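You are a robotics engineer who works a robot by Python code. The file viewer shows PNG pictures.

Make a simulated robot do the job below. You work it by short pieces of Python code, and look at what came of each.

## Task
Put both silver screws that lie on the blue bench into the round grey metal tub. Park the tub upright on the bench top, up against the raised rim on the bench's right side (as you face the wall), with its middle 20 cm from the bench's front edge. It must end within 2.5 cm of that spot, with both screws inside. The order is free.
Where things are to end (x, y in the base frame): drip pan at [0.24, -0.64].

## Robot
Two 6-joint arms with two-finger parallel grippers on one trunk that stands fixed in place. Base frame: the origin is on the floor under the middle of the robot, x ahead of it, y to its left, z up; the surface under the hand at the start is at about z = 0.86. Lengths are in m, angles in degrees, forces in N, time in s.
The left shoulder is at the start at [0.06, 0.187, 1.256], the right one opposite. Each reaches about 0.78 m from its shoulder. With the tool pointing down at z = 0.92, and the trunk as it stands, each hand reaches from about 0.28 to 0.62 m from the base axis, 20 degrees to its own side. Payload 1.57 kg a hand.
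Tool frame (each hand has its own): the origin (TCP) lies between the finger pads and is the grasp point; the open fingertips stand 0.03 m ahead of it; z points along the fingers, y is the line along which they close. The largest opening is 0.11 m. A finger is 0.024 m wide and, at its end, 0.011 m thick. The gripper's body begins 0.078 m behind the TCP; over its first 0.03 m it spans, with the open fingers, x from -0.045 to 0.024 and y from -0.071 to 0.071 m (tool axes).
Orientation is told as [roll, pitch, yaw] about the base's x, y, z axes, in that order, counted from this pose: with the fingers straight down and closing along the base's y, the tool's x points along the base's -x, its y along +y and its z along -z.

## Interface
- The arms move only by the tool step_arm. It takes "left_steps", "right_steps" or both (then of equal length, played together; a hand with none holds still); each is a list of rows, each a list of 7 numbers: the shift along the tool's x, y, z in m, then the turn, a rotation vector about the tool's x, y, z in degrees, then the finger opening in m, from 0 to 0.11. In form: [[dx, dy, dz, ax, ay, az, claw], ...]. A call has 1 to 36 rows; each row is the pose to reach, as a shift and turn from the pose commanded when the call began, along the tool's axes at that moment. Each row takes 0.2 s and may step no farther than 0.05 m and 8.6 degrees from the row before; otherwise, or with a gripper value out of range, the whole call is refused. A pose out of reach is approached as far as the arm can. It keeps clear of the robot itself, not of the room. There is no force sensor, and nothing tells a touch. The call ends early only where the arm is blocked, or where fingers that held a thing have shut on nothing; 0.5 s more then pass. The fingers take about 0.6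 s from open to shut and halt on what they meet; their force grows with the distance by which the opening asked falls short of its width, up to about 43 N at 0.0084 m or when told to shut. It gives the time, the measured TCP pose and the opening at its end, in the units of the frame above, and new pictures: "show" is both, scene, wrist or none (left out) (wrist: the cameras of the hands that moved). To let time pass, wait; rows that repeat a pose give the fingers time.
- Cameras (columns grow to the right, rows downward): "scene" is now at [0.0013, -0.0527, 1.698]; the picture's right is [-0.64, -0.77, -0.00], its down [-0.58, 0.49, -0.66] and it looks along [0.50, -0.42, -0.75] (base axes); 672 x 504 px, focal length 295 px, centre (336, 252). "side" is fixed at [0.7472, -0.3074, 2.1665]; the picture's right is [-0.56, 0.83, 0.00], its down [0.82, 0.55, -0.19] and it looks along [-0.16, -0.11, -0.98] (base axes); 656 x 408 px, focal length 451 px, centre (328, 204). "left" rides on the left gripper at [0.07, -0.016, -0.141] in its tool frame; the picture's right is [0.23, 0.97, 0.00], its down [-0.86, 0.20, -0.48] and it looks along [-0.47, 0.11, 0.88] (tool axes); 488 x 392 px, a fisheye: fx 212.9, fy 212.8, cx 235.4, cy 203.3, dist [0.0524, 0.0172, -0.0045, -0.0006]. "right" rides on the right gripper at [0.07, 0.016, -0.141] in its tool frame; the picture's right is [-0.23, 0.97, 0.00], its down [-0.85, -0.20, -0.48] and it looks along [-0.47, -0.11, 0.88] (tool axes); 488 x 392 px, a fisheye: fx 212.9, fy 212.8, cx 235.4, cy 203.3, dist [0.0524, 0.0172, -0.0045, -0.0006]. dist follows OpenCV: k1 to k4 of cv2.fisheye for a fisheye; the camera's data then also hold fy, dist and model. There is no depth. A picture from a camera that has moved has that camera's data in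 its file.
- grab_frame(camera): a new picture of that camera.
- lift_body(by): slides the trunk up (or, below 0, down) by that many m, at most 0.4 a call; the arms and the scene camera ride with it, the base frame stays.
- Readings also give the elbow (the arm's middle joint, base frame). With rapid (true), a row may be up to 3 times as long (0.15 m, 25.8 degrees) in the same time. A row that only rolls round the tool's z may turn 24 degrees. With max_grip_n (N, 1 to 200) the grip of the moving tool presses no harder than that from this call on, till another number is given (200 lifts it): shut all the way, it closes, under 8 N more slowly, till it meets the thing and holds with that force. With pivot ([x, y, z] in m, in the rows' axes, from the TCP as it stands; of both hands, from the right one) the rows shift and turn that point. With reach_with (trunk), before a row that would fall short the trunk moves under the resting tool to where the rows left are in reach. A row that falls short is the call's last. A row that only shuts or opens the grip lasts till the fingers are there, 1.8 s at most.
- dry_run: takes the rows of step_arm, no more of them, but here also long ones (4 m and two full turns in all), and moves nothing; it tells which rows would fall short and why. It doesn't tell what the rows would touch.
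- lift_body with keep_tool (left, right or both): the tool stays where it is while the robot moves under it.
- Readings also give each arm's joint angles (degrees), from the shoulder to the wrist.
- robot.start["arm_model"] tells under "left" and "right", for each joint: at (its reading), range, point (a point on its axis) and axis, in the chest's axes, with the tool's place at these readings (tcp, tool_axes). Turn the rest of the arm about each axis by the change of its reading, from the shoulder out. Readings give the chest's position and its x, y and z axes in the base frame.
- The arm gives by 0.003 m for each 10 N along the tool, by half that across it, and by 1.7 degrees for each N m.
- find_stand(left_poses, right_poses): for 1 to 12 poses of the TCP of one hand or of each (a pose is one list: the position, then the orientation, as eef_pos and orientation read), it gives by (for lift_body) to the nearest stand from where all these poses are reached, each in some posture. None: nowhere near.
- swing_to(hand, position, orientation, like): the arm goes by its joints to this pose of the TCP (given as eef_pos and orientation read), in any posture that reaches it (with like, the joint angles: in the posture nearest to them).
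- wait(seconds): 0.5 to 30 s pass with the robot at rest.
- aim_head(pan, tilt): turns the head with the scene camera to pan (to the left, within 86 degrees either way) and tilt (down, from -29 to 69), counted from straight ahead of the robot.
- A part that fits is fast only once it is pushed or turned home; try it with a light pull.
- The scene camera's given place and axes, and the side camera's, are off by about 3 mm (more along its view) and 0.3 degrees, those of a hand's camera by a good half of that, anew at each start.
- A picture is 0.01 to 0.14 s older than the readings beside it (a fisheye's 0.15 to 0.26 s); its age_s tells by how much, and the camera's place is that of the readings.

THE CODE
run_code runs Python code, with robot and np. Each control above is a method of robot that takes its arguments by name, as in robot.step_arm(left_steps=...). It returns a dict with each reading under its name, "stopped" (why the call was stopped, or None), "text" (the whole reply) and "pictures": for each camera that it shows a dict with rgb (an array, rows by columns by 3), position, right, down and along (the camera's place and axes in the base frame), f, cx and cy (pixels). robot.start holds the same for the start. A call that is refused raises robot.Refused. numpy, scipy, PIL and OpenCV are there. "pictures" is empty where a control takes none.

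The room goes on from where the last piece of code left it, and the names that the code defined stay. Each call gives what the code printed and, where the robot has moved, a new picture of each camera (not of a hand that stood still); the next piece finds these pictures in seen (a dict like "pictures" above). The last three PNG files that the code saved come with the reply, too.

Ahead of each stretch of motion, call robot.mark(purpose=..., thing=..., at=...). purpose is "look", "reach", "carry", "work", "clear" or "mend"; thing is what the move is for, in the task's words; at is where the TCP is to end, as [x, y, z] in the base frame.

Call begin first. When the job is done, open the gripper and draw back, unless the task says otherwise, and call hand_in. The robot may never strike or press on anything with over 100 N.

Request:
begin()

```text
The code runs in /workdir/runs/start0.
time_s: 0.0
left_eef_pos: [0.4068, -0.0218, 1.2007]
left_orientation: [0.0, 0.0, 0.0]
left_grip_width: 0.11
left_joint angles: [-31.0, 26.0, 0.0, 83.7, 0.1, 70.3, 31.0]
left_elbow: [0.1927, 0.1063, 1.4965]
right_eef_pos: [0.313, -0.4828, 1.1623]
right_orientation: [0.1, 0.1, -0.1]
right_grip_width: 0.1099
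right_joint angles: [49.4, 25.2, 0.0, 94.0, 0.0, 60.9, -49.4]
right_elbow: [0.1583, -0.2999, 1.4981]
trunk travel left (down, up): [-0.784, 0.206]
chest position: [0.0012, -0.0022, 1.2552]
chest axes: [[1.0, 0.0002, -0.0009], [-0.0002, 1.0, 0.0014], [0.0009, -0.0014, 1.0]]
head pan, tilt: [-40.1, 48.8]
at 0 s; pictures: scene, right, left, side
```

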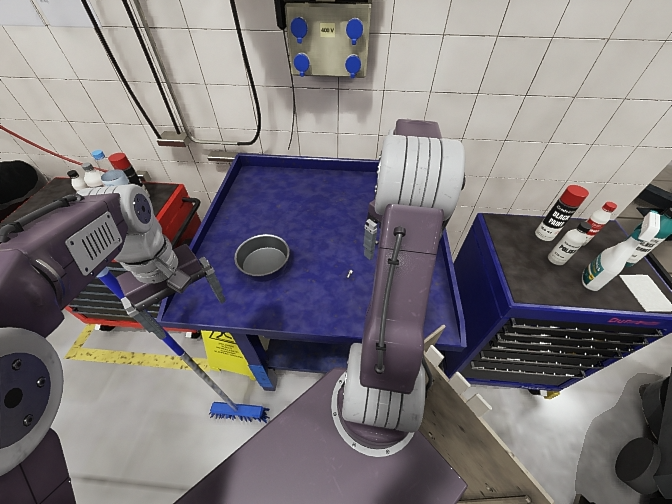

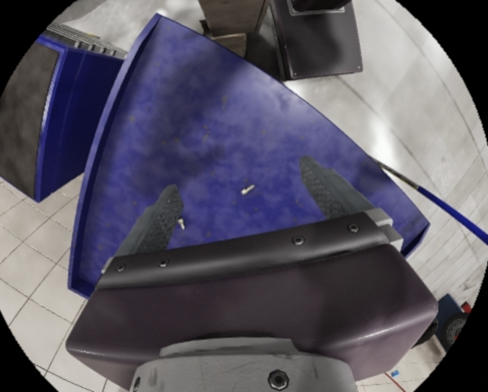

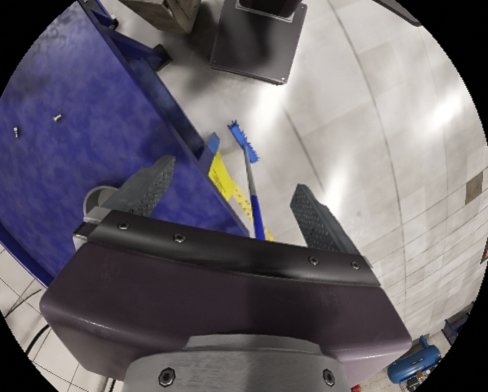

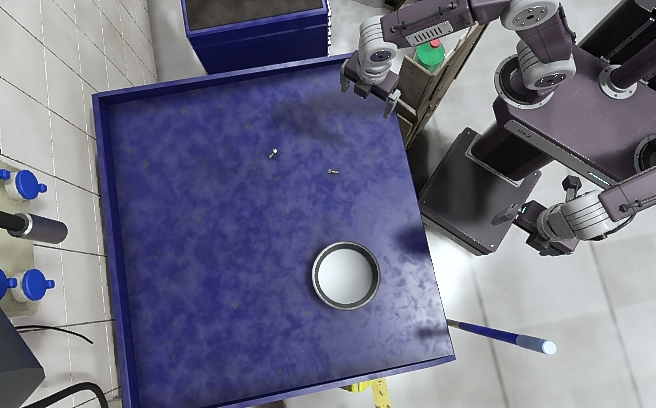

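```python
from PIL import Image
import cv2
st=robot.start
print(st.keys())
for k,v in st['pictures'].items():
    print(k,{a:(b if a!='rgb' else b.shape) for a,b in v.items()})
print(st['arm_model'])
P=st['pictures']
def crop(p,box,s,name):
    im=Image.fromarray(p['rgb']).crop(box); im=im.resize((im.width*s,im.height*s),Image.BICUBIC); im.save(name)
crop(P['side'],(240,120,420,330),5,'a.png')
crop(P['scene'],(200,140,480,360),4,'b.png')
crop(P['right'],(140,150,300,260),6,'c.png')
```

```text
dict_keys(['stopped', 'text', 'time_s', 'left_eef_pos', 'left_orientation', 'left_grip_width', 'left_joint angles', 'left_elbow', 'right_eef_pos', 'right_orientation', 'right_grip_width', 'right_joint angles', 'right_elbow', 'trunk travel left (down, up)', 'chest position', 'chest axes', 'head pan, tilt', 'pictures', 'arm_model'])
scene {'position': array([ 1.300e-03, -5.270e-02,  1.698e+00]), 'right': array([-6.437e-01, -7.653e-01, -5.000e-04]), 'down': array([-0.5764,  0.4852, -0.6575]), 'along': array([ 0.5035, -0.4229, -0.7534]), 'f': 295.3, 'cx': 336.0, 'cy': 252.0, 'age_s': 0.042, 'rgb': (504, 672, 3)}
right {'position': array([ 0.2431, -0.4679,  1.3045]), 'right': array([ 2.272e-01,  9.739e-01, -4.000e-04]), 'down': array([ 0.856 , -0.1994,  0.4769]), 'along': array([ 0.4644, -0.1088, -0.8789]), 'f': 212.9, 'cx': 235.4, 'cy': 203.3, 'fy': 212.8, 'dist': array([ 0.0524,  0.0172, -0.0045, -0.0006]), 'model': 'fisheye', 'age_s': 0.231, 'rgb': (392, 488, 3)}
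left {'position': array([ 0.3363, -0.039 ,  1.3422]), 'right': array([-2.271e-01,  9.738e-01,  4.000e-04]), 'down': array([0.8547, 0.1991, 0.4794]), 'along': array([ 0.4668,  0.1093, -0.8776]), 'f': 212.9, 'cx': 235.4, 'cy': 203.3, 'fy': 212.8, 'dist': array([ 0.0524,  0.0172, -0.0045, -0.0006]), 'model': 'fisheye', 'age_s': 0.246, 'rgb': (392, 488, 3)}
side {'position': array([ 0.7472, -0.3074,  2.1665]), 'right': array([-0.5562,  0.831 ,  0.    ]), 'down': array([ 0.8152,  0.5457, -0.194 ]), 'along': array([-0.1612, -0.1079, -0.981 ]), 'f': 450.6, 'cx': 328.0, 'cy': 204.0, 'age_s': 0.04, 'rgb': (408, 656, 3)}
{'left': {'at': [-30.99, 25.99, 0.0, 83.67, 0.05, 70.28, 30.97], 'range': [[-129.0, 129.0], [-18.0, 155.0], [0.0, 0.0], [2.0, 147.0], [-164.0, 164.0], [-55.0, 115.0], [-172.0, 172.0]], 'point': [[0.059, 0.189, -0.0999], [0.0589, 0.1891, 0.0001], [0.091, 0.1699, 0.0772], [0.1917, 0.1096, 0.2425], [0.2662, 0.0648, 0.247], [0.4042, -0.0182, 0.1898], [0.4043, -0.0184, 0.1198]], 'axis': [[-0.0009, 0.0014, 1.0], [0.515, 0.8572, -0.0007], [0.0, 0.0, 0.0], [0.515, 0.8572, -0.0007], [-0.8075, 0.4854, 0.3351], [0.5147, 0.8574, -0.0016], [-0.0014, 0.0027, 1.0]], 'slides': [False, False, False, False, False, False, False], 'tcp': [0.4046, -0.0188, -0.0532], 'tool_axes': [[-1.0, 0.0002, -0.0014], [0.0002, 1.0, -0.0027], [0.0014, -0.0027, -1.0]]}, 'right': {'at': [49.38, 25.15, 0.0, 93.97, -0.02, 60.86, -49.39], 'range': [[-129.0, 129.0], [-18.0, 155.0], [0.0, 0.0], [2.0, 147.0], [-164.0, 164.0], [-55.0, 115.0], [-172.0, 172.0]], 'point': [[0.059, -0.1857, -0.0994], [0.0589, -0.1856, 0.0006], [0.0825, -0.2131, 0.0783], [0.1574, -0.3004, 0.2453], [0.2137, -0.366, 0.2355], [0.3109, -0.4795, 0.1526], [0.311, -0.4796, 0.0826]], 'axis': [[0.0009, -0.0014, -1.0], [0.7591, 0.651, -0.0002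], [0.0, 0.0, 0.0], [0.7591, 0.651, -0.0002], [0.5691, -0.6638, -0.4853], [0.759, 0.6511, -0.0006], [0.0009, -0.0019, -1.0]], 'slides': [False, False, False, False, False, False, False], 'tcp': [0.3112, -0.4799, -0.0904], 'tool_axes': [[-1.0, -0.0003, -0.0009], [-0.0003, 1.0, -0.0019], [0.0009, -0.0019, -1.0]]}}
at 0 s; pictures: a.png, b.png, c.png
```

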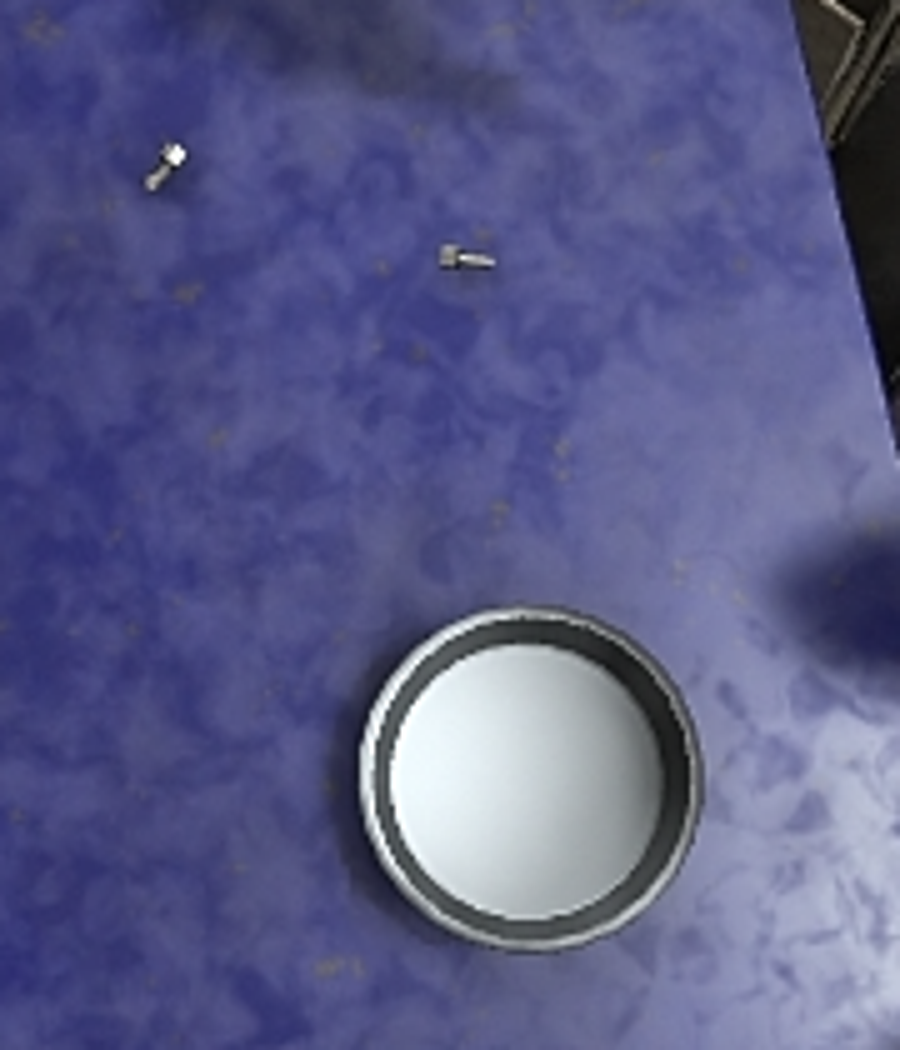

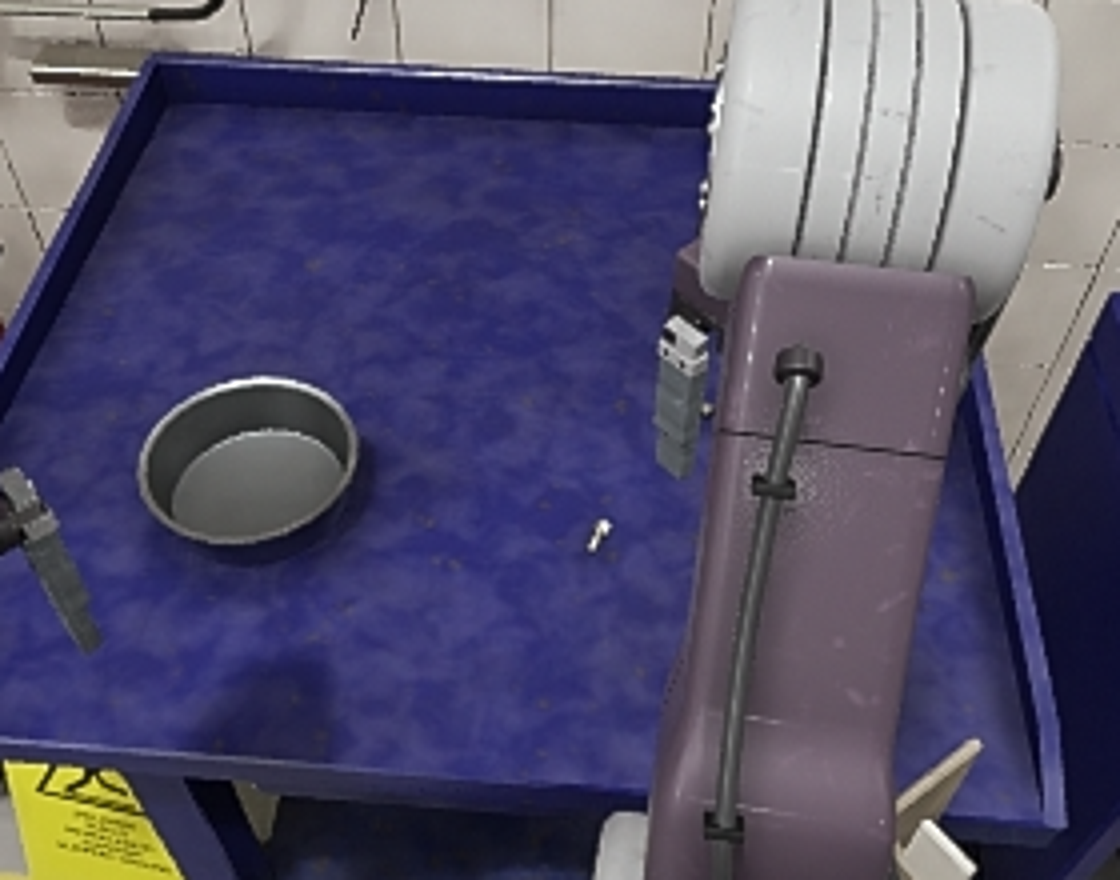

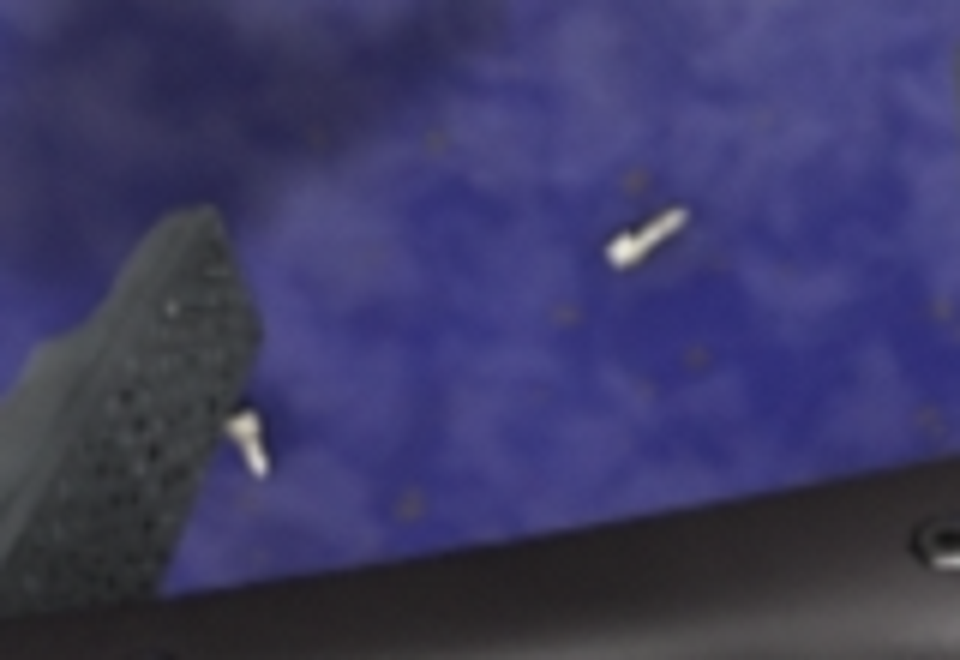

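```python
from scipy.spatial.transform import Rotation as Rot
from scipy.optimize import least_squares
np.set_printoptions(precision=4,suppress=True)
def ray(p,u,v):
    x=(u-p['cx'])/p['f']; y=(v-p['cy'])/p.get('fy',p['f'])
    if p.get('model')=='fisheye':
        td=np.hypot(x,y); k=p['dist']; t=td
        for _ in range(20):
            t=td/(1+k[0]*t**2+k[1]*t**4+k[2]*t**6+k[3]*t**8)
        d=np.array([x/td*np.sin(t),y/td*np.sin(t),np.cos(t)])
    else: d=np.array([x,y,1.])
    d=d[0]*np.array(p['right'])+d[1]*np.array(p['down'])+d[2]*np.array(p['along'])
    return np.array(p['position']),d/np.linalg.norm(d)
def onz(p,u,v,z):
    o,d=ray(p,u,v); return o+d*(z-o[2])/d[2]
def proj(p,X):
    X=np.array(X,float)-p['position']
    x,y,z=X@p['right'],X@p['down'],X@p['along']
    if p.get('model')=='fisheye':
        r=np.hypot(x,y); t=np.arctan2(r,z); k=p['dist']
        td=t*(1+k[0]*t**2+k[1]*t**4+k[2]*t**6+k[3]*t**8)
        return np.stack([p['cx']+p['f']*td*x/r,p['cy']+p['fy']*td*y/r],-1)
    return np.stack([p['cx']+p['f']*x/z,p['cy']+p['f']*y/z],-1)
def tri(rs):
    A=np.zeros((3,3));b=np.zeros(3)
    for o,d in rs:
        M=np.eye(3)-np.outer(d,d);A+=M;b+=M@o
    X=np.linalg.solve(A,b)
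    return X,[np.linalg.norm(np.cross(X-o,d)) for o,d in rs]
# pixel centre convention: continuous crop coords -> u = x0 + X/s - 0.5
def cv_(box,s,X,Y): return box[0]+X/s-0.5, box[1]+Y/s-0.5
sd=lambda X,Y: cv_((240,120),5,X,Y)
sc=lambda X,Y: cv_((200,140),4,X,Y)
rr=lambda X,Y: cv_((140,150),6,X,Y)
print('A head',tri([ray(P['side'],*sd(448,256)),ray(P['scene'],*sc(603,526)),ray(P['right'],*rr(620,252))]))
print('A tip',tri([ray(P['side'],*sd(495,263)),ray(P['scene'],*sc(591,551)),ray(P['right'],*rr(686,212))]))
print('B head',tri([ray(P['side'],*sd(175,153)),ray(P['right'],*rr(243,422))]))
print('B tip',tri([ray(P['side'],*sd(149,189)),ray(P['right'],*rr(263,476))]))
for z in (0.85,0.86,0.87):
  print(z,onz(P['side'],*sd(448,256),z),onz(P['scene'],*sc(603,526),z),onz(P['right'],*rr(620,252),z))
crop(P['left'],(0,90,140,240),6,'a.png')
crop(P['side'],(70,30,470,408),3,'b.png')
crop(P['right'],(0,0,488,392),2,'c.png')
```

```text
A head (array([ 0.4496, -0.4997,  0.8716]), [np.float64(0.003593541550188552), np.float64(0.004157956219440726), np.float64(0.0033066589550549935)])
A tip (array([ 0.4375, -0.4733,  0.8722]), [np.float64(0.004226477853258836), np.float64(0.0028070977896920844), np.float64(0.0029036489942729535)])
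B head (array([ 0.4874, -0.6712,  0.8689]), [np.float64(0.004414417912570038), np.float64(0.004414417912570054)])
B tip (array([ 0.5145, -0.6714,  0.8701]), [np.float64(0.0038683535684646995), np.float64(0.003868353568464963)])
0.85 [ 0.4438 -0.5065  0.85  ] [ 0.4652 -0.5095  0.85  ] [ 0.4564 -0.4999  0.85  ]
0.86 [ 0.4461 -0.505   0.86  ] [ 0.4598 -0.5041  0.86  ] [ 0.4517 -0.4992  0.86  ]
0.87 [ 0.4484 -0.5035  0.87  ] [ 0.4543 -0.4987  0.87  ] [ 0.447  -0.4985  0.87  ]
at 0 s; pictures: a.png, b.png, c.png
```

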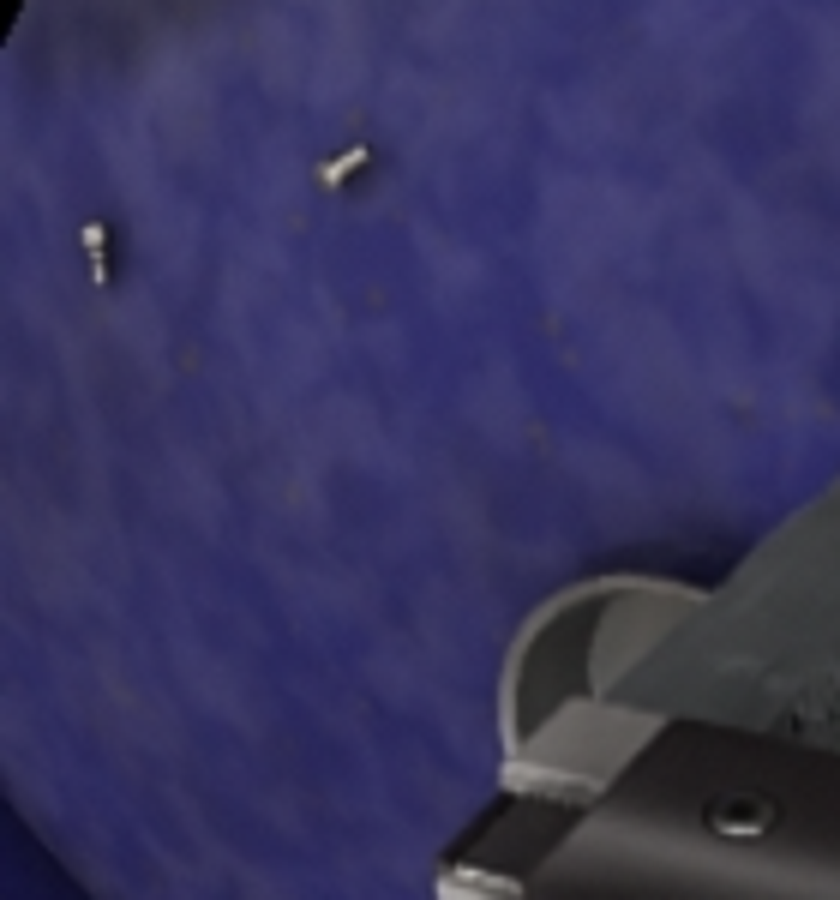

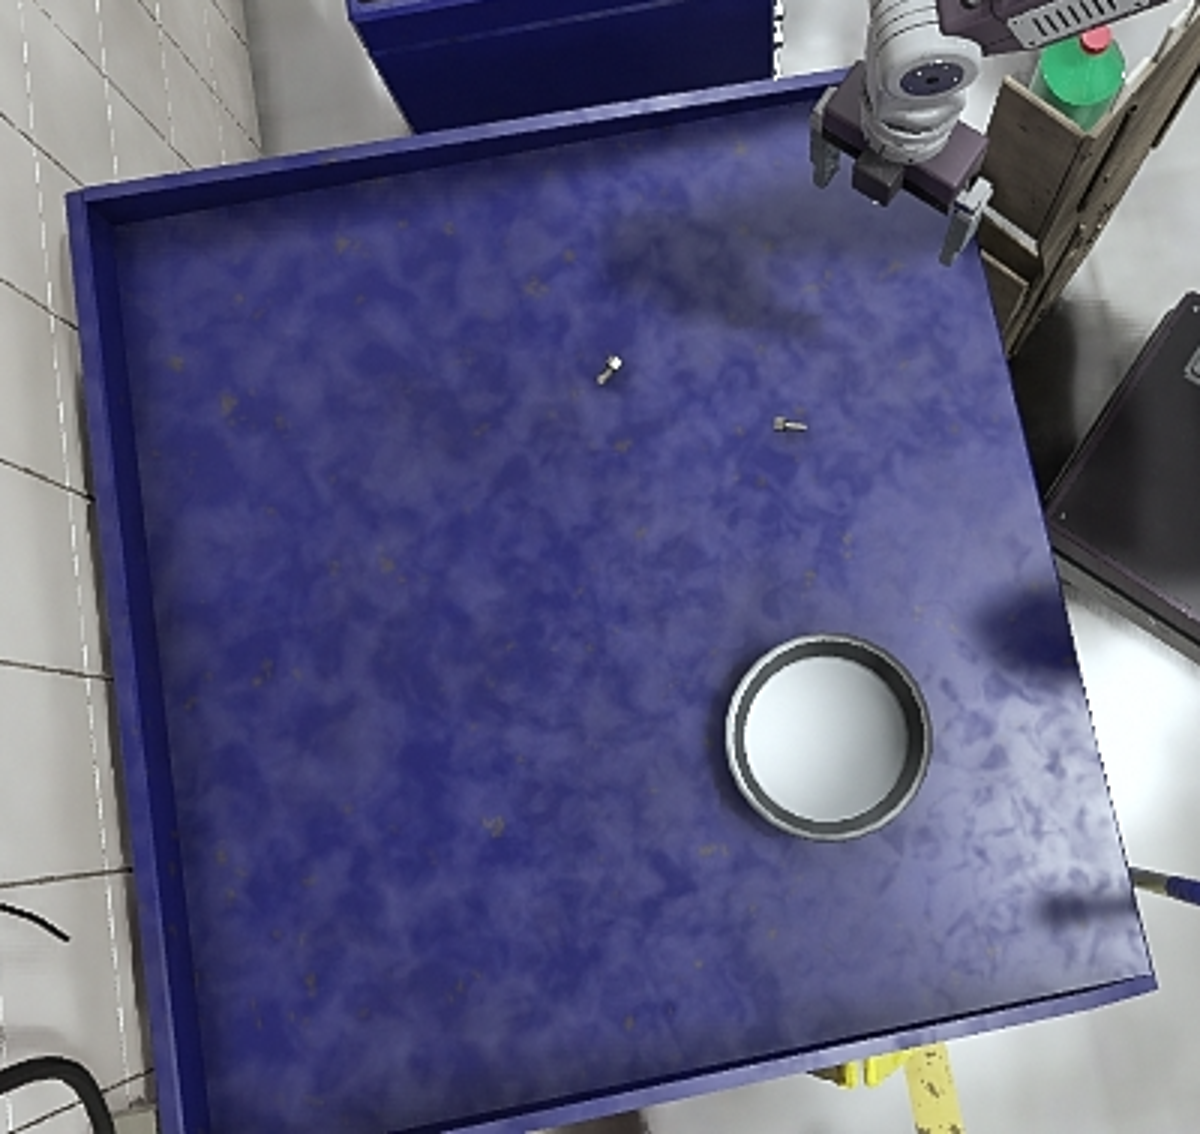

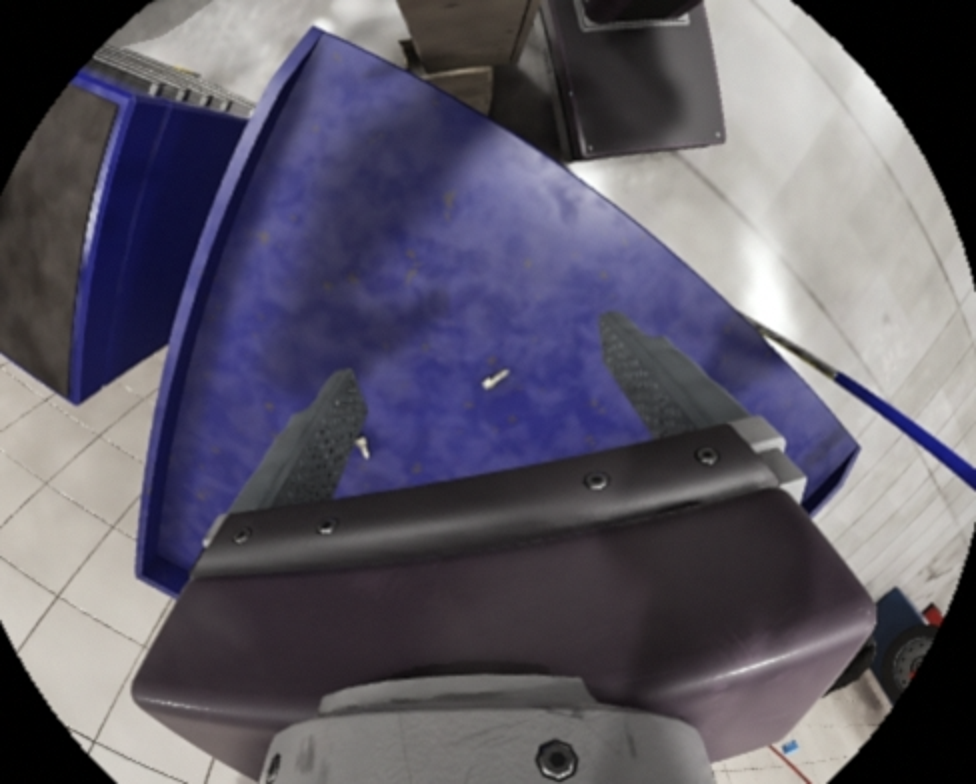

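```python
ll=lambda X,Y: cv_((0,90),6,X,Y)
print('A head',tri([ray(P['side'],*sd(448,256)),ray(P['scene'],*sc(603,526)),ray(P['right'],*rr(620,252)),ray(P['left'],*ll(328,175))]))
print('B head',tri([ray(P['side'],*sd(175,153)),ray(P['right'],*rr(243,422)),ray(P['left'],*ll(94,235))]))
print('A head LR',tri([ray(P['right'],*rr(620,252)),ray(P['left'],*ll(328,175))]))
print('B head LR',tri([ray(P['right'],*rr(243,422)),ray(P['left'],*ll(94,235))]))
obs=[('side',sd(*q)) for q in [(360,778),(705,778),(530,604),(535,952),(410,655),(655,655),(655,900),(412,900)]]
obs+=[('scene',sc(*q)) for q in [(139,470),(359,445),(260,377),(230,546),(180,402),(330,400),(320,515),(160,522)]]
obs+=[('left',ll(*q)) for q in [(500,700),(620,574),(535,615),(700,590)]]
def res(x):
    return [np.linalg.norm(onz(P[c],*q,x[2])[:2]-x[:2])-x[3] for c,q in obs]
r=least_squares(res,[0.66,-0.3,0.92,0.1]);print(r.x,np.array(r.fun))
obs2=[('side',sd(*q)) for q in [(390,780),(663,780),(527,645),(527,918)]]+[('scene',sc(*q)) for q in [(172,500),(275,430),(215,447),(330,447),(346,470)]]
r2=least_squares(lambda x:[np.linalg.norm(onz(P[c],*q,x[2])[:2]-x[:2])-x[3] for c,q in obs2],[0.66,-0.3,0.87,0.08]);print(r2.x,r2.fun)
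s3=lambda X,Y: cv_((70,30),3,X,Y)
r2_=lambda X,Y: cv_((0,0),2,X,Y)
print('front edge side',[onz(P['side'],*s3(*q),0.862) for q in [(985,270),(1045,520),(1150,975)]])
print('front edge right',[onz(P['right'],*r2_(*q),0.862) for q in [(325,33),(490,117),(640,225),(750,322)]])
print('right rim foot side',[onz(P['side'],*s3(*q),0.862) for q in [(115,225),(450,168),(800,103)]])
print('right rim foot right',[onz(P['right'],*r2_(*q),0.862) for q in [(318,45),(240,180),(185,340),(160,550)]])
print('rim corner',tri([ray(P['side'],*s3(67,194)),ray(P['right'],*r2_(136,576))]))
crop(P['scene'],(420,230,500,370),7,'a.png')
crop(P['right'],(70,0,200,140),7,'b.png')
crop(P['scene'],(225,225,300,290),12,'c.png')
```

```text
A head (array([ 0.4502, -0.4997,  0.8691]), [np.float64(0.00430326303923496), np.float64(0.004262651188944325), np.float64(0.002788421953087349), np.float64(0.0018786925785346173)])
B head (array([ 0.4888, -0.6711,  0.8684]), [np.float64(0.005127134745033967), np.float64(0.004009675443124705), np.float64(0.0024523253087803355)])
A head LR (array([ 0.4498, -0.499 ,  0.8664]), [np.float64(0.0010908930874382276), np.float64(0.0010908930874382954)])
B head LR (array([ 0.4889, -0.6668,  0.87  ]), [np.float64(0.001756691636394555), np.float64(0.0017566916363944253)])
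[ 0.68   -0.2897  0.92    0.0948] [ 0.0025 -0.0033  0.003  -0.0043  0.0039  0.0006 -0.0057 -0.0016  0.0022
 -0.0029  0.0024  0.0021  0.0058 -0.0053 -0.0019  0.0026 -0.0031  0.0023
 -0.002   0.0025]
[ 0.681  -0.291   0.8676  0.0775] [ 0.0029 -0.0023  0.0026 -0.0039  0.0049 -0.0011  0.0003 -0.0014 -0.0019]
front edge side [array([ 0.1944, -0.4199,  0.862 ]), array([ 0.3824, -0.2324,  0.862 ]), array([0.6935, 0.0725, 0.862 ])]
front edge right [array([ 0.0452, -0.5671,  0.862 ]), array([ 0.1737, -0.4341,  0.862 ]), array([ 0.3063, -0.3034,  0.862 ]), array([ 0.4386, -0.1688,  0.862 ])]
right rim foot side [array([ 0.6506, -1.1896,  0.862 ]), array([ 0.4082, -0.9407,  0.862 ]), array([ 0.1452, -0.6795,  0.862 ])]
right rim foot right [array([ 0.0548, -0.5768,  0.862 ]), array([ 0.1572, -0.6977,  0.862 ]), array([ 0.3031, -0.8478,  0.862 ]), array([ 0.6384, -1.1541,  0.862 ])]
rim corner (array([ 0.658 , -1.2148,  0.9081]), [np.float64(0.004494675293293429), np.float64(0.00449467529329342)])
at 0 s; pictures: a.png, b.png, c.png
```

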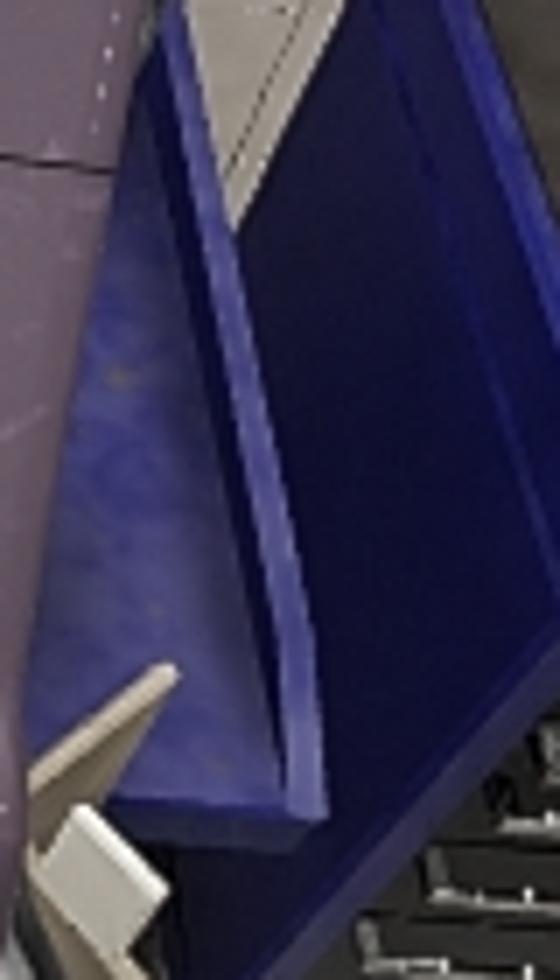

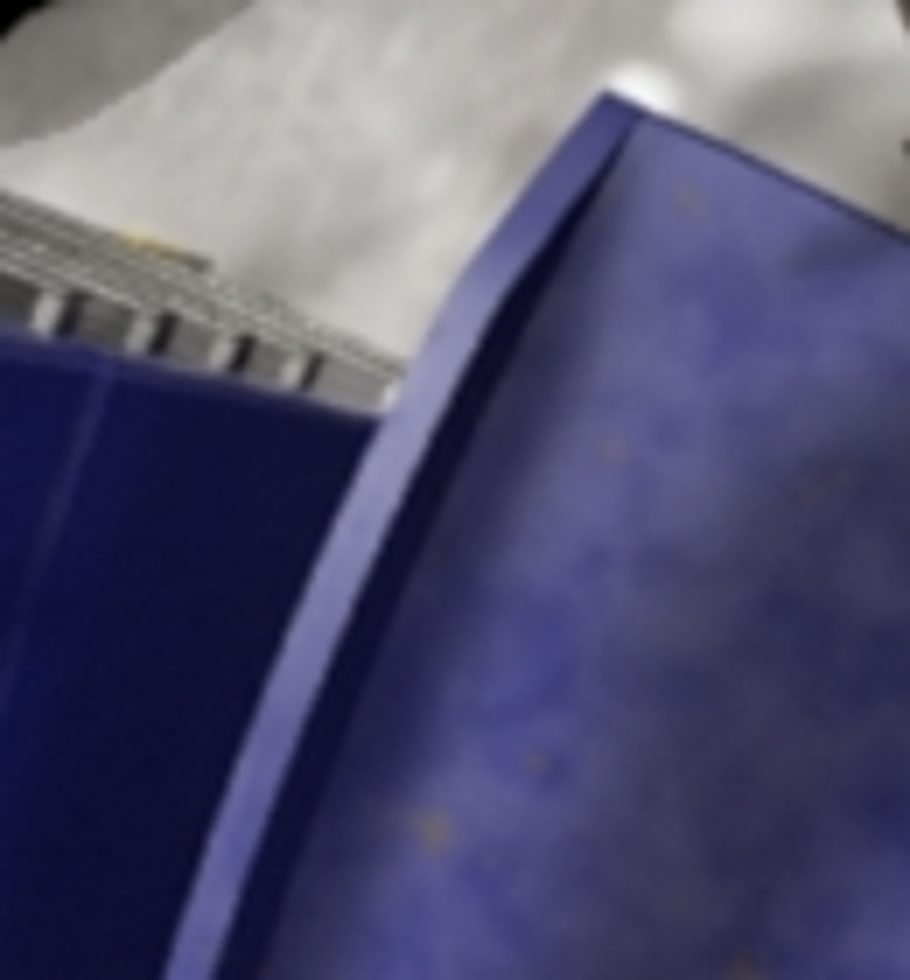

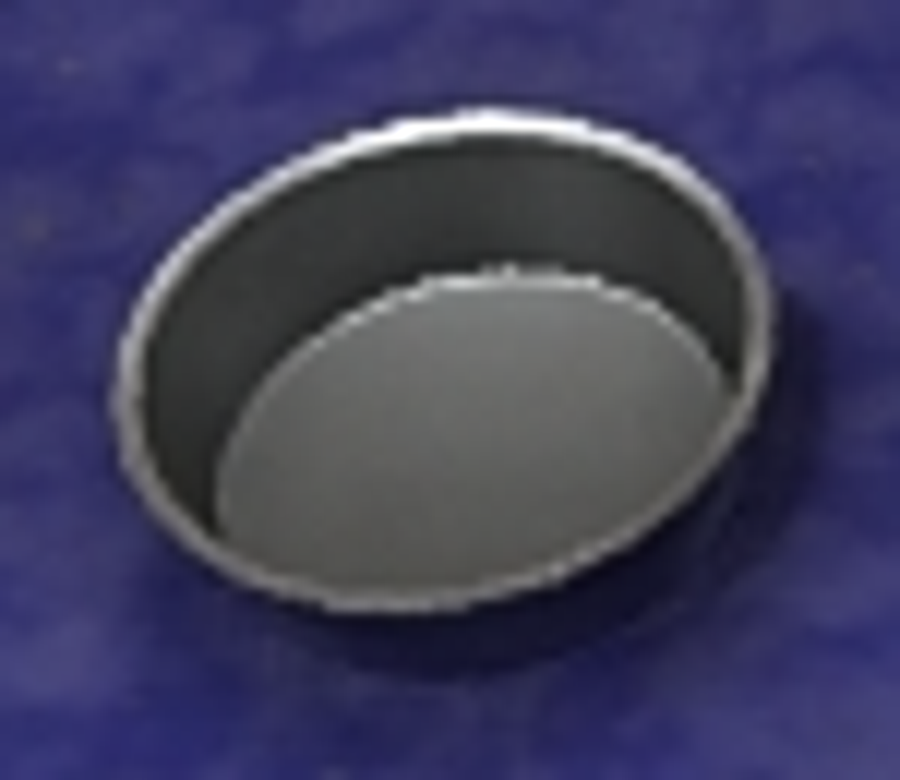

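```python
R0=np.diag([-1.,1.,-1.])
def Rof(o): return Rot.from_euler('xyz',o,degrees=True).as_matrix()@R0
def oof(R): return Rot.from_matrix(R@R0.T).as_euler('xyz',degrees=True)
pos=np.array(st['right_eef_pos']);R=Rof(st['right_orientation'])
p=P['right']
ims=[]
for y in (-0.055,0.055):
    xs=np.arange(-0.03,0.03,0.000125);zs=np.arange(-0.05,0.045,0.000125)
    X,Z=np.meshgrid(xs,zs)
    W=pos+np.stack([X,np.full_like(X,y),Z],-1)@R.T
    uv=proj(p,W).astype(np.float32)
    im=cv2.remap(p['rgb'],uv[...,0],uv[...,1],cv2.INTER_CUBIC)
    im=np.clip(im*1.6,0,255).astype(np.uint8)
    for k in range(0,im.shape[1],80): im[:,k]=(255,255,0) if k==240 else (160,160,160)
    for k in range(0,im.shape[0],80): im[k]=(255,255,0) if k==400 else (160,160,160)
    ims.append(im)
Image.fromarray(np.hstack(ims)).save('a.png')
def Rt(yaw,tilt,side=0):
    # yaw about z; tilt: fingers lean toward the yaw heading; side: lean about the heading
    return Rot.from_euler('z',yaw,degrees=True).as_matrix()@Rot.from_euler('y',-tilt,degrees=True).as_matrix()@Rot.from_euler('x',side,degrees=True).as_matrix()@R0
def row(p0,Ra,p1,Rb,g):
    return [*(Ra.T@(np.array(p1)-p0)),*Rot.from_matrix(Ra.T@Rb).as_rotvec(degrees=True),g]
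B=np.array([0.499,-0.668,0.867])
for yaw,tilt in [(0,50),(-10,40),(-10,45),(-15,35),(-15,40),(-20,32),(-20,36),(-30,30),(-45,28)]:
    Rb=Rt(yaw,tilt); pb=B-0.025*Rb[:,2]+[0,0,0.003]
    w=pb-0.243*Rb[:,2]-np.array([0.06,-0.188,1.256])
    d=robot.dry_run(right_steps=[row(pos,R,pb,Rb,0.05)])
    f=robot.find_stand(right_poses=[[*pb,*oof(Rb)]])
    print(yaw,tilt,np.hypot(*w[:2]),w[2],d['text'],'|',f['text'])
```

```text
0 50 0.5338686464971574 -0.2137329206040075 right hand would fall short: row 1 (row 1: the arm is stretched; short by 0.039 m and 5.0 degrees; the last pose is in reach with the trunk moved by -0.15 m; with reach_with the robot looks for a place from which the rows are in reach) | by: None
-10 40 0.5245254769685047 -0.18070008924411396 right hand would fall short: row 1 (row 1: the arm is stretched; short by 0.017 m and 2.0 degrees; the last pose is in reach with the trunk moved by -0.05 m; with reach_with the robot looks for a place from which the rows are in reach) | by: None
-10 45 0.5134051641643284 -0.19649538264200528 right hand would fall short: row 1 (row 1: the arm is stretched; short by 0.009 m and 1.0 degrees; the last pose is in reach with the trunk moved by -0.05 m; with reach_with the robot looks for a place from which the rows are in reach) | by: -0.2
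-15 35 0.5274376714462858 -0.16646725213055014 right hand would fall short: row 1 (row 1: the arm is stretched; short by 0.016 m and 2.0 degrees; the last pose is in reach with the trunk moved by -0.05 m; with reach_with the robot looks for a place from which the rows are in reach) | by: None
-15 40 0.5137096705790382 -0.18070008924411396 right hand would fall short: row 1 (row 1: the arm is stretched; short by 0.003 m and 0.0 degrees; the last pose is in reach with the trunk moved by -0.05 m; with reach_with the robot looks for a place from which the rows are in reach) | by: None
-20 32 0.5286659935843969 -0.1587231102300779 right hand would fall short: row 1 (row 1: the arm is stretched; short by 0.016 m and 2.0 degrees; the last pose is in reach with the trunk moved by -0.05 m; with reach_with the robot looks for a place from which the rows are in reach) | by: None
-20 36 0.515990540186689 -0.16918344550751407 every row is in reach | by: None
-30 30 0.5242779598590364 -0.15390519178577056 right hand would fall short: row 1 (row 1: the arm is stretched; short by 0.006 m and 0.0 degrees; the last pose is in reach with the trunk moved by -0.05 m; with reach_with the robot looks for a place from which the rows are in reach) | by: None
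-45 28 0.524814124614118 -0.14937004511380758 right hand would fall short: row 1 (row 1: the arm is stretched; short by 0.005 m and 1.0 degrees; the last pose is in reach with the trunk moved by -0.05 m; with reach_with the robot looks for a place from which the rows are in reach) | by: None
at 0 s; pictures: scene, side, a.png
```

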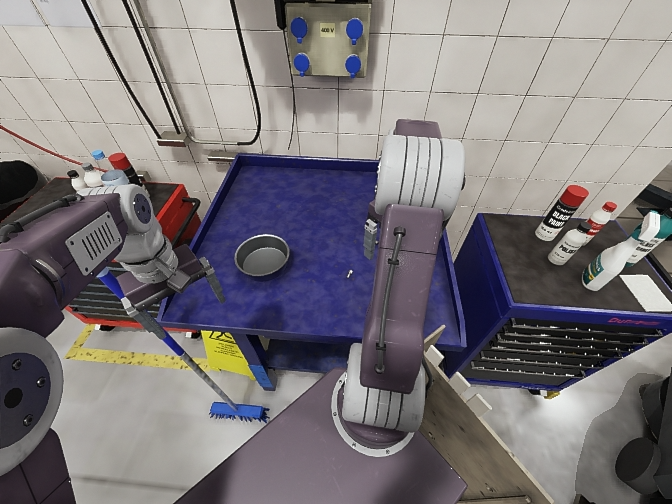

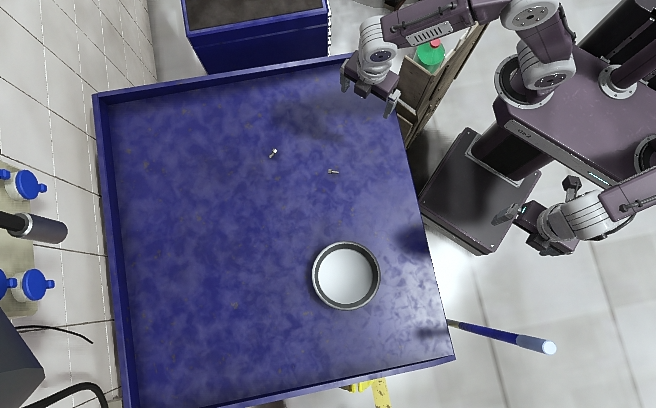

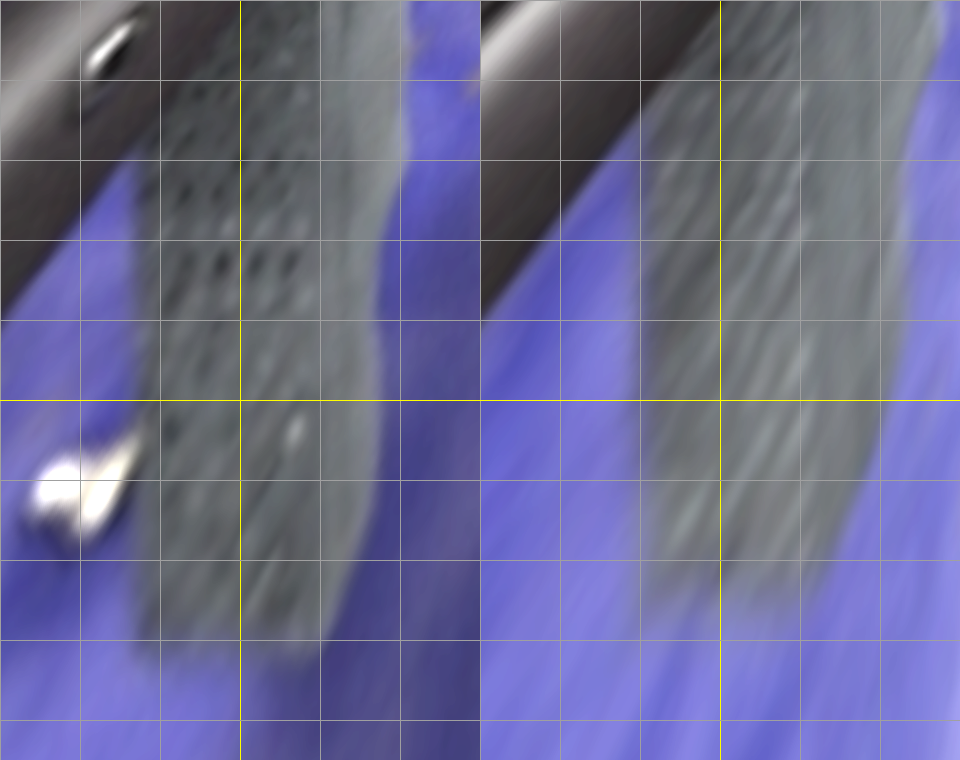

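```python
crop(P['side'],(380,0,656,270),4,'a.png')
crop(P['scene'],(320,300,560,504),4,'b.png')
crop(P['scene'],(60,220,280,430),4,'c.png')
print('broom top',tri([ray(P['side'],549,347),ray(P['scene'],103,272)]))
print('plank',tri([ray(P['side'],405,56),ray(P['scene'],444,325)]))
```

```text
broom top (array([0.5881, 0.0953, 1.2273]), [np.float64(0.021405842831588716), np.float64(0.02140584283158869)])
plank (array([ 0.0934, -0.4871,  1.0189]), [np.float64(0.0022999266004548142), np.float64(0.0022999266004547184)])
at 0 s; pictures: a.png, b.png, c.png
```

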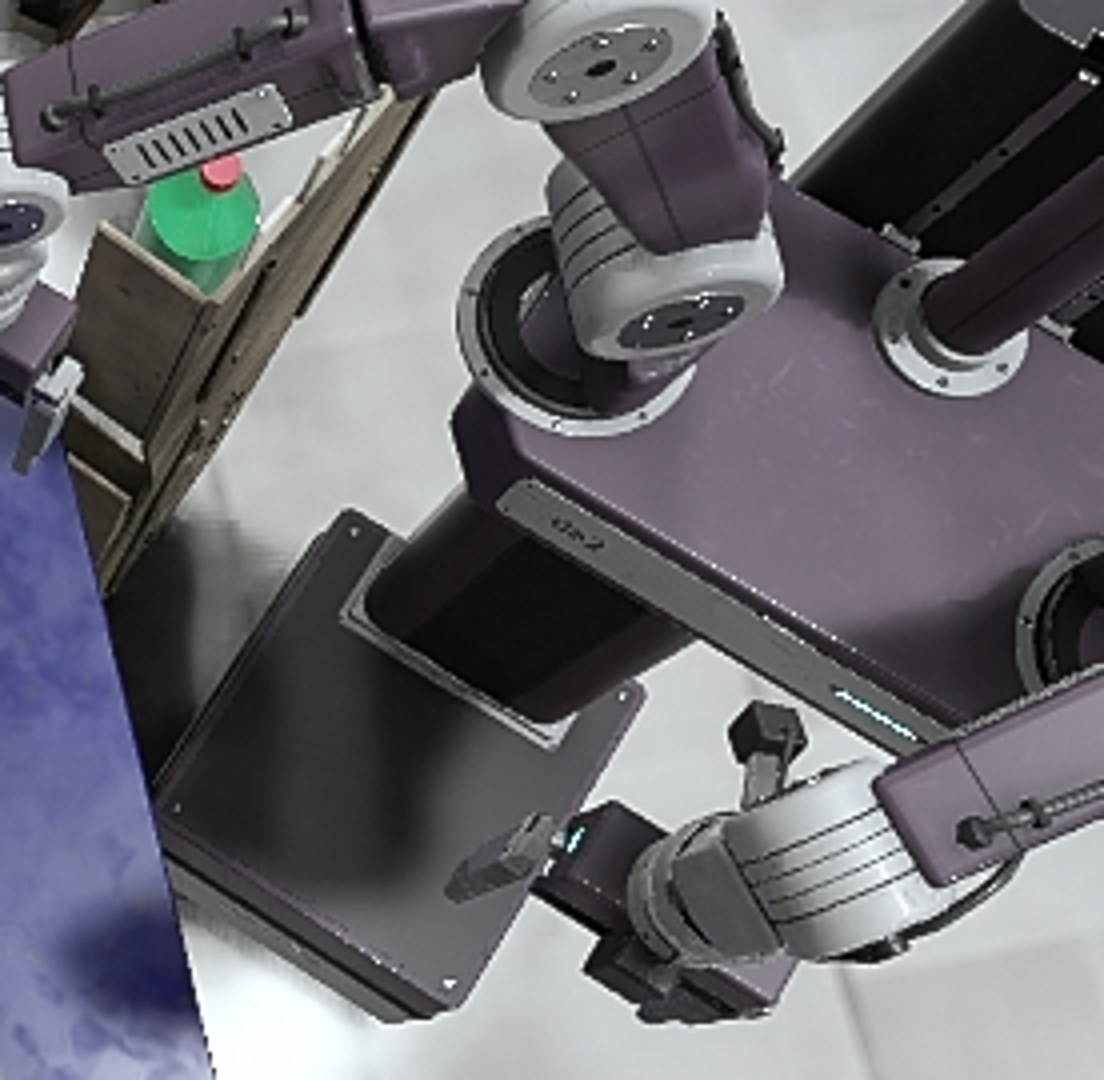

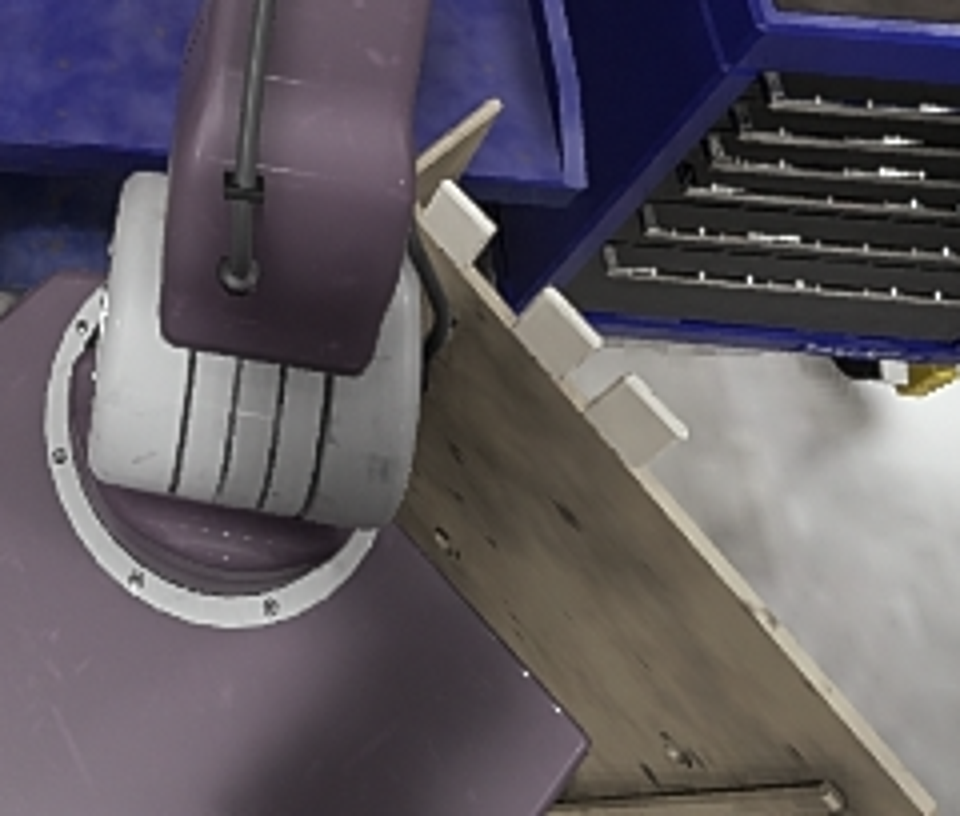

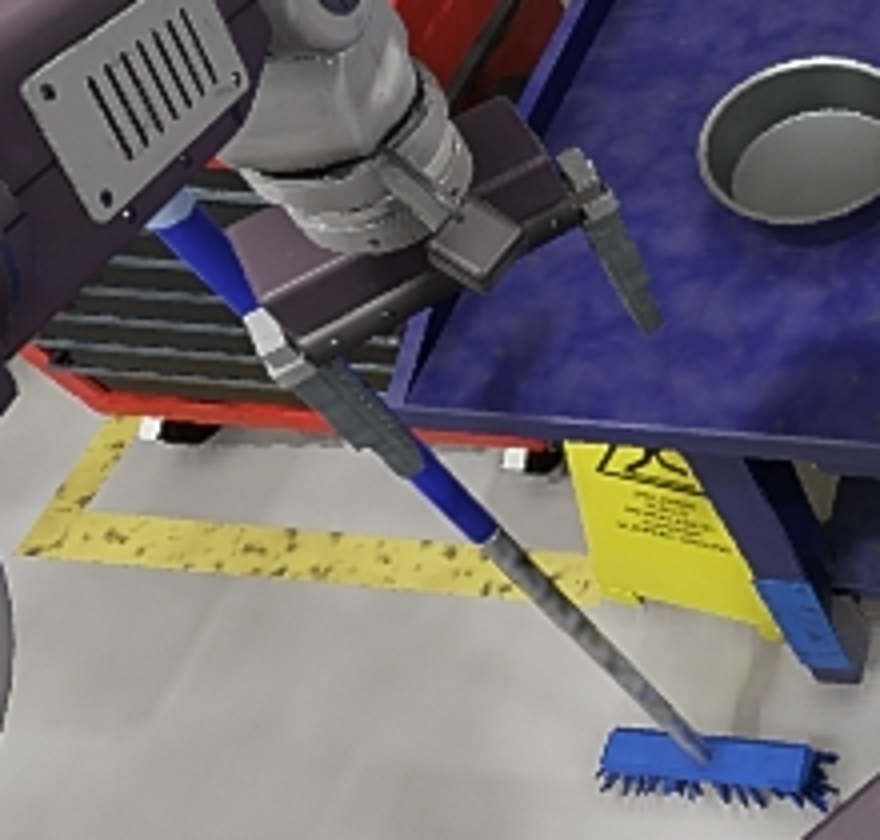

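```python
from scipy.spatial.transform import Slerp, RotationSpline
from scipy.interpolate import CubicSpline, PchipInterpolator
last=st
def cur(r=None):
    r=r or last
    return np.array(r['right_eef_pos']),Rof(r['right_orientation'])
def plan(wps,g0,v=0.04,w=7.5,start=None,nmin=3):
    # wps: list of (pos,R,grip); smooth path through them with eased ends
    p0,Ra=start or cur()
    ps=[p0]+[np.array(x[0],float) for x in wps]; Rs=Rot.from_matrix([Ra]+[x[1] for x in wps]); gs=[g0]+[x[2] for x in wps]
    d=[max(np.linalg.norm(ps[i+1]-ps[i])/v,np.degrees((Rs[i].inv()*Rs[i+1]).magnitude())/w,1e-3) for i in range(len(wps))]
    s=np.r_[0,np.cumsum(d)]
    fp=PchipInterpolator(s,np.array(ps)); fr=Slerp(s,Rs)
    ss=np.linspace(0,s[-1],400); pp=fp(ss); rq=fr(ss)
    c=np.r_[0,np.cumsum(np.maximum(np.linalg.norm(np.diff(pp,axis=0),axis=1)/v,np.degrees((rq[:-1].inv()*rq[1:]).magnitude())/w))]
    n=max(nmin,int(np.ceil(c[-1]+1.6)))
    wt=np.ones(n); wt[0]=0.5; wt[-1]=0.3
    if n>3: wt[-2]=0.7; wt[1]=min(wt[1],0.9)
    u=np.interp(np.cumsum(wt)/wt.sum()*c[-1],c,ss); u[-1]=s[-1]
    return [[float(a) for a in row(p0,Ra,fp(t),fr(t).as_matrix(),np.interp(t,s,gs))] for t in u]
def show(r):
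    print(r['stopped'],r['time_s'],r['right_eef_pos'],r['right_orientation'],r['right_grip_width'],r['right_joint angles'],r['chest position'])
def go(rows,check=True,**k):
    global last
    if check:
        t=robot.dry_run(right_steps=rows)['text']
        if 'every row is in reach' not in t:
            print('NOT RUN',t); return None
    last=robot.step_arm(right_steps=rows,**k); show(last); return last
CORNER=np.array([0.012,0,0.03])
RB=Rt(-9,44)
Bc=np.array([0.489,-0.668,0.862])
pre=Bc+np.array([-0.02,0.003,0.04])-RB@CORNER
w=Bc-RB@CORNER-0.243*RB[:,2]-np.array([0.06,-0.188,1.136]); print(w,np.linalg.norm(w))
robot.mark(purpose='reach',thing='far silver screw',at=[float(a) for a in Bc-RB@CORNER])
last=robot.lift_body(by=-0.12); show(last)
go(plan([(pre,RB,0.045)],0.11))
```

```text
[ 0.2502 -0.4517 -0.0693] 0.5209876236702323
None 2.1 [0.3135, -0.4841, 1.0429] [0.1, 0.1, -0.1] 0.1099 [49.4, 25.3, 0.0, 93.8, 0.0, 60.9, -49.4] [0.0012, -0.0013, 1.136]
None 4.7 [0.4574, -0.663, 0.9349] [-0.2, -44.1, -8.6] 0.0446 [62.9, 66.1, 0.0, 57.3, 56.4, 42.5, -92.8] [0.0016, -0.0017, 1.1349]
at 5 s; pictures: scene, right, left, side
```

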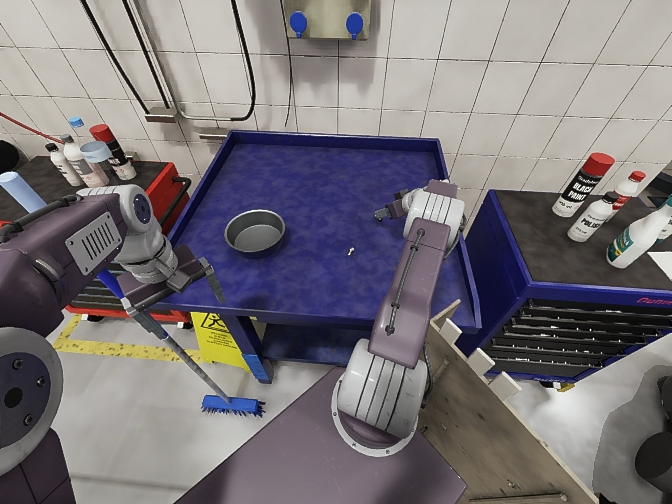

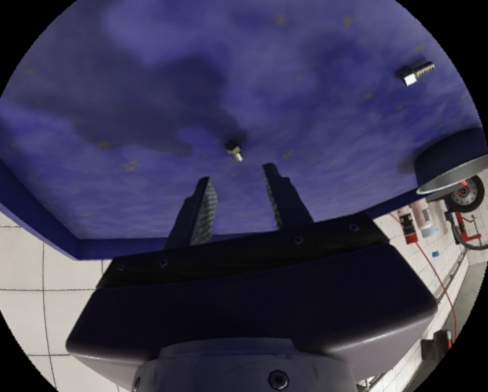

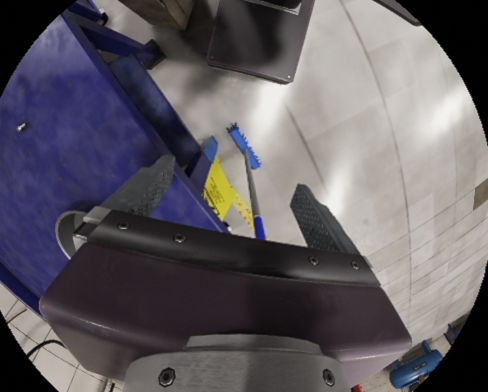

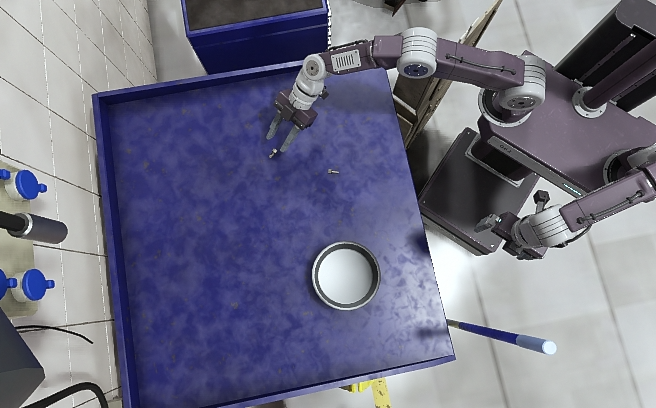

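```python
S1=dict(seen); p=S1['right']; pos,R=cur()
print({a:b for a,b in p.items() if a!='rgb'})
from PIL import ImageDraw
def cropm(p,box,s,name,pts=(),gain=1.0):
    im=Image.fromarray(np.clip(p['rgb']*gain,0,255).astype(np.uint8)).crop(box); im=im.resize((im.width*s,im.height*s),Image.BICUBIC)
    d=ImageDraw.Draw(im)
    for X in pts:
        u,v=proj(p,X); a,b=(u+0.5-box[0])*s,(v+0.5-box[1])*s
        d.ellipse([a-2,b-2,a+2,b+2],fill=(255,0,0))
    im.save(name)
def tips(pos,R,g): return [pos+R@np.array([x,y,0.03]) for x in(-.012,.012) for y in(-g/2,g/2)]
cropm(p,(185,125,295,215),9,'a.png',tips(pos,R,0.0446)+[[0.489,-0.668,0.868],[0.515,-0.668,0.866]],1.5)
cropm(p,(380,40,488,210),6,'b.png',[[0.4498,-0.499,0.868]],1.5)
def ortho(p,x0,x1,y0,y1,z,res):
    ys=np.arange(y1,y0,-res);xs=np.arange(x1,x0,-res)
    Y,X=np.meshgrid(ys,xs)
    uv=proj(p,np.stack([X,Y,np.full_like(X,z)],-1)).astype(np.float32)
    return cv2.remap(p['rgb'],uv[...,0],uv[...,1],cv2.INTER_CUBIC)
Image.fromarray(np.hstack([ortho(q,0.28,0.58,-0.8,-0.42,0.862,0.0007) for q in (P['right'],p)])).save('c.png')
```

```text
{'position': array([ 0.3133, -0.6233,  0.9883]), 'right': array([0.3091, 0.938 , 0.157 ]), 'down': array([ 0.2493, -0.2393,  0.9383]), 'along': array([ 0.9178, -0.2509, -0.3079]), 'f': 212.9, 'cx': 235.4, 'cy': 203.3, 'fy': 212.8, 'dist': array([ 0.0524,  0.0172, -0.0045, -0.0006]), 'model': 'fisheye', 'age_s': 0.255}
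at 5 s; pictures: a.png, b.png, c.png
```

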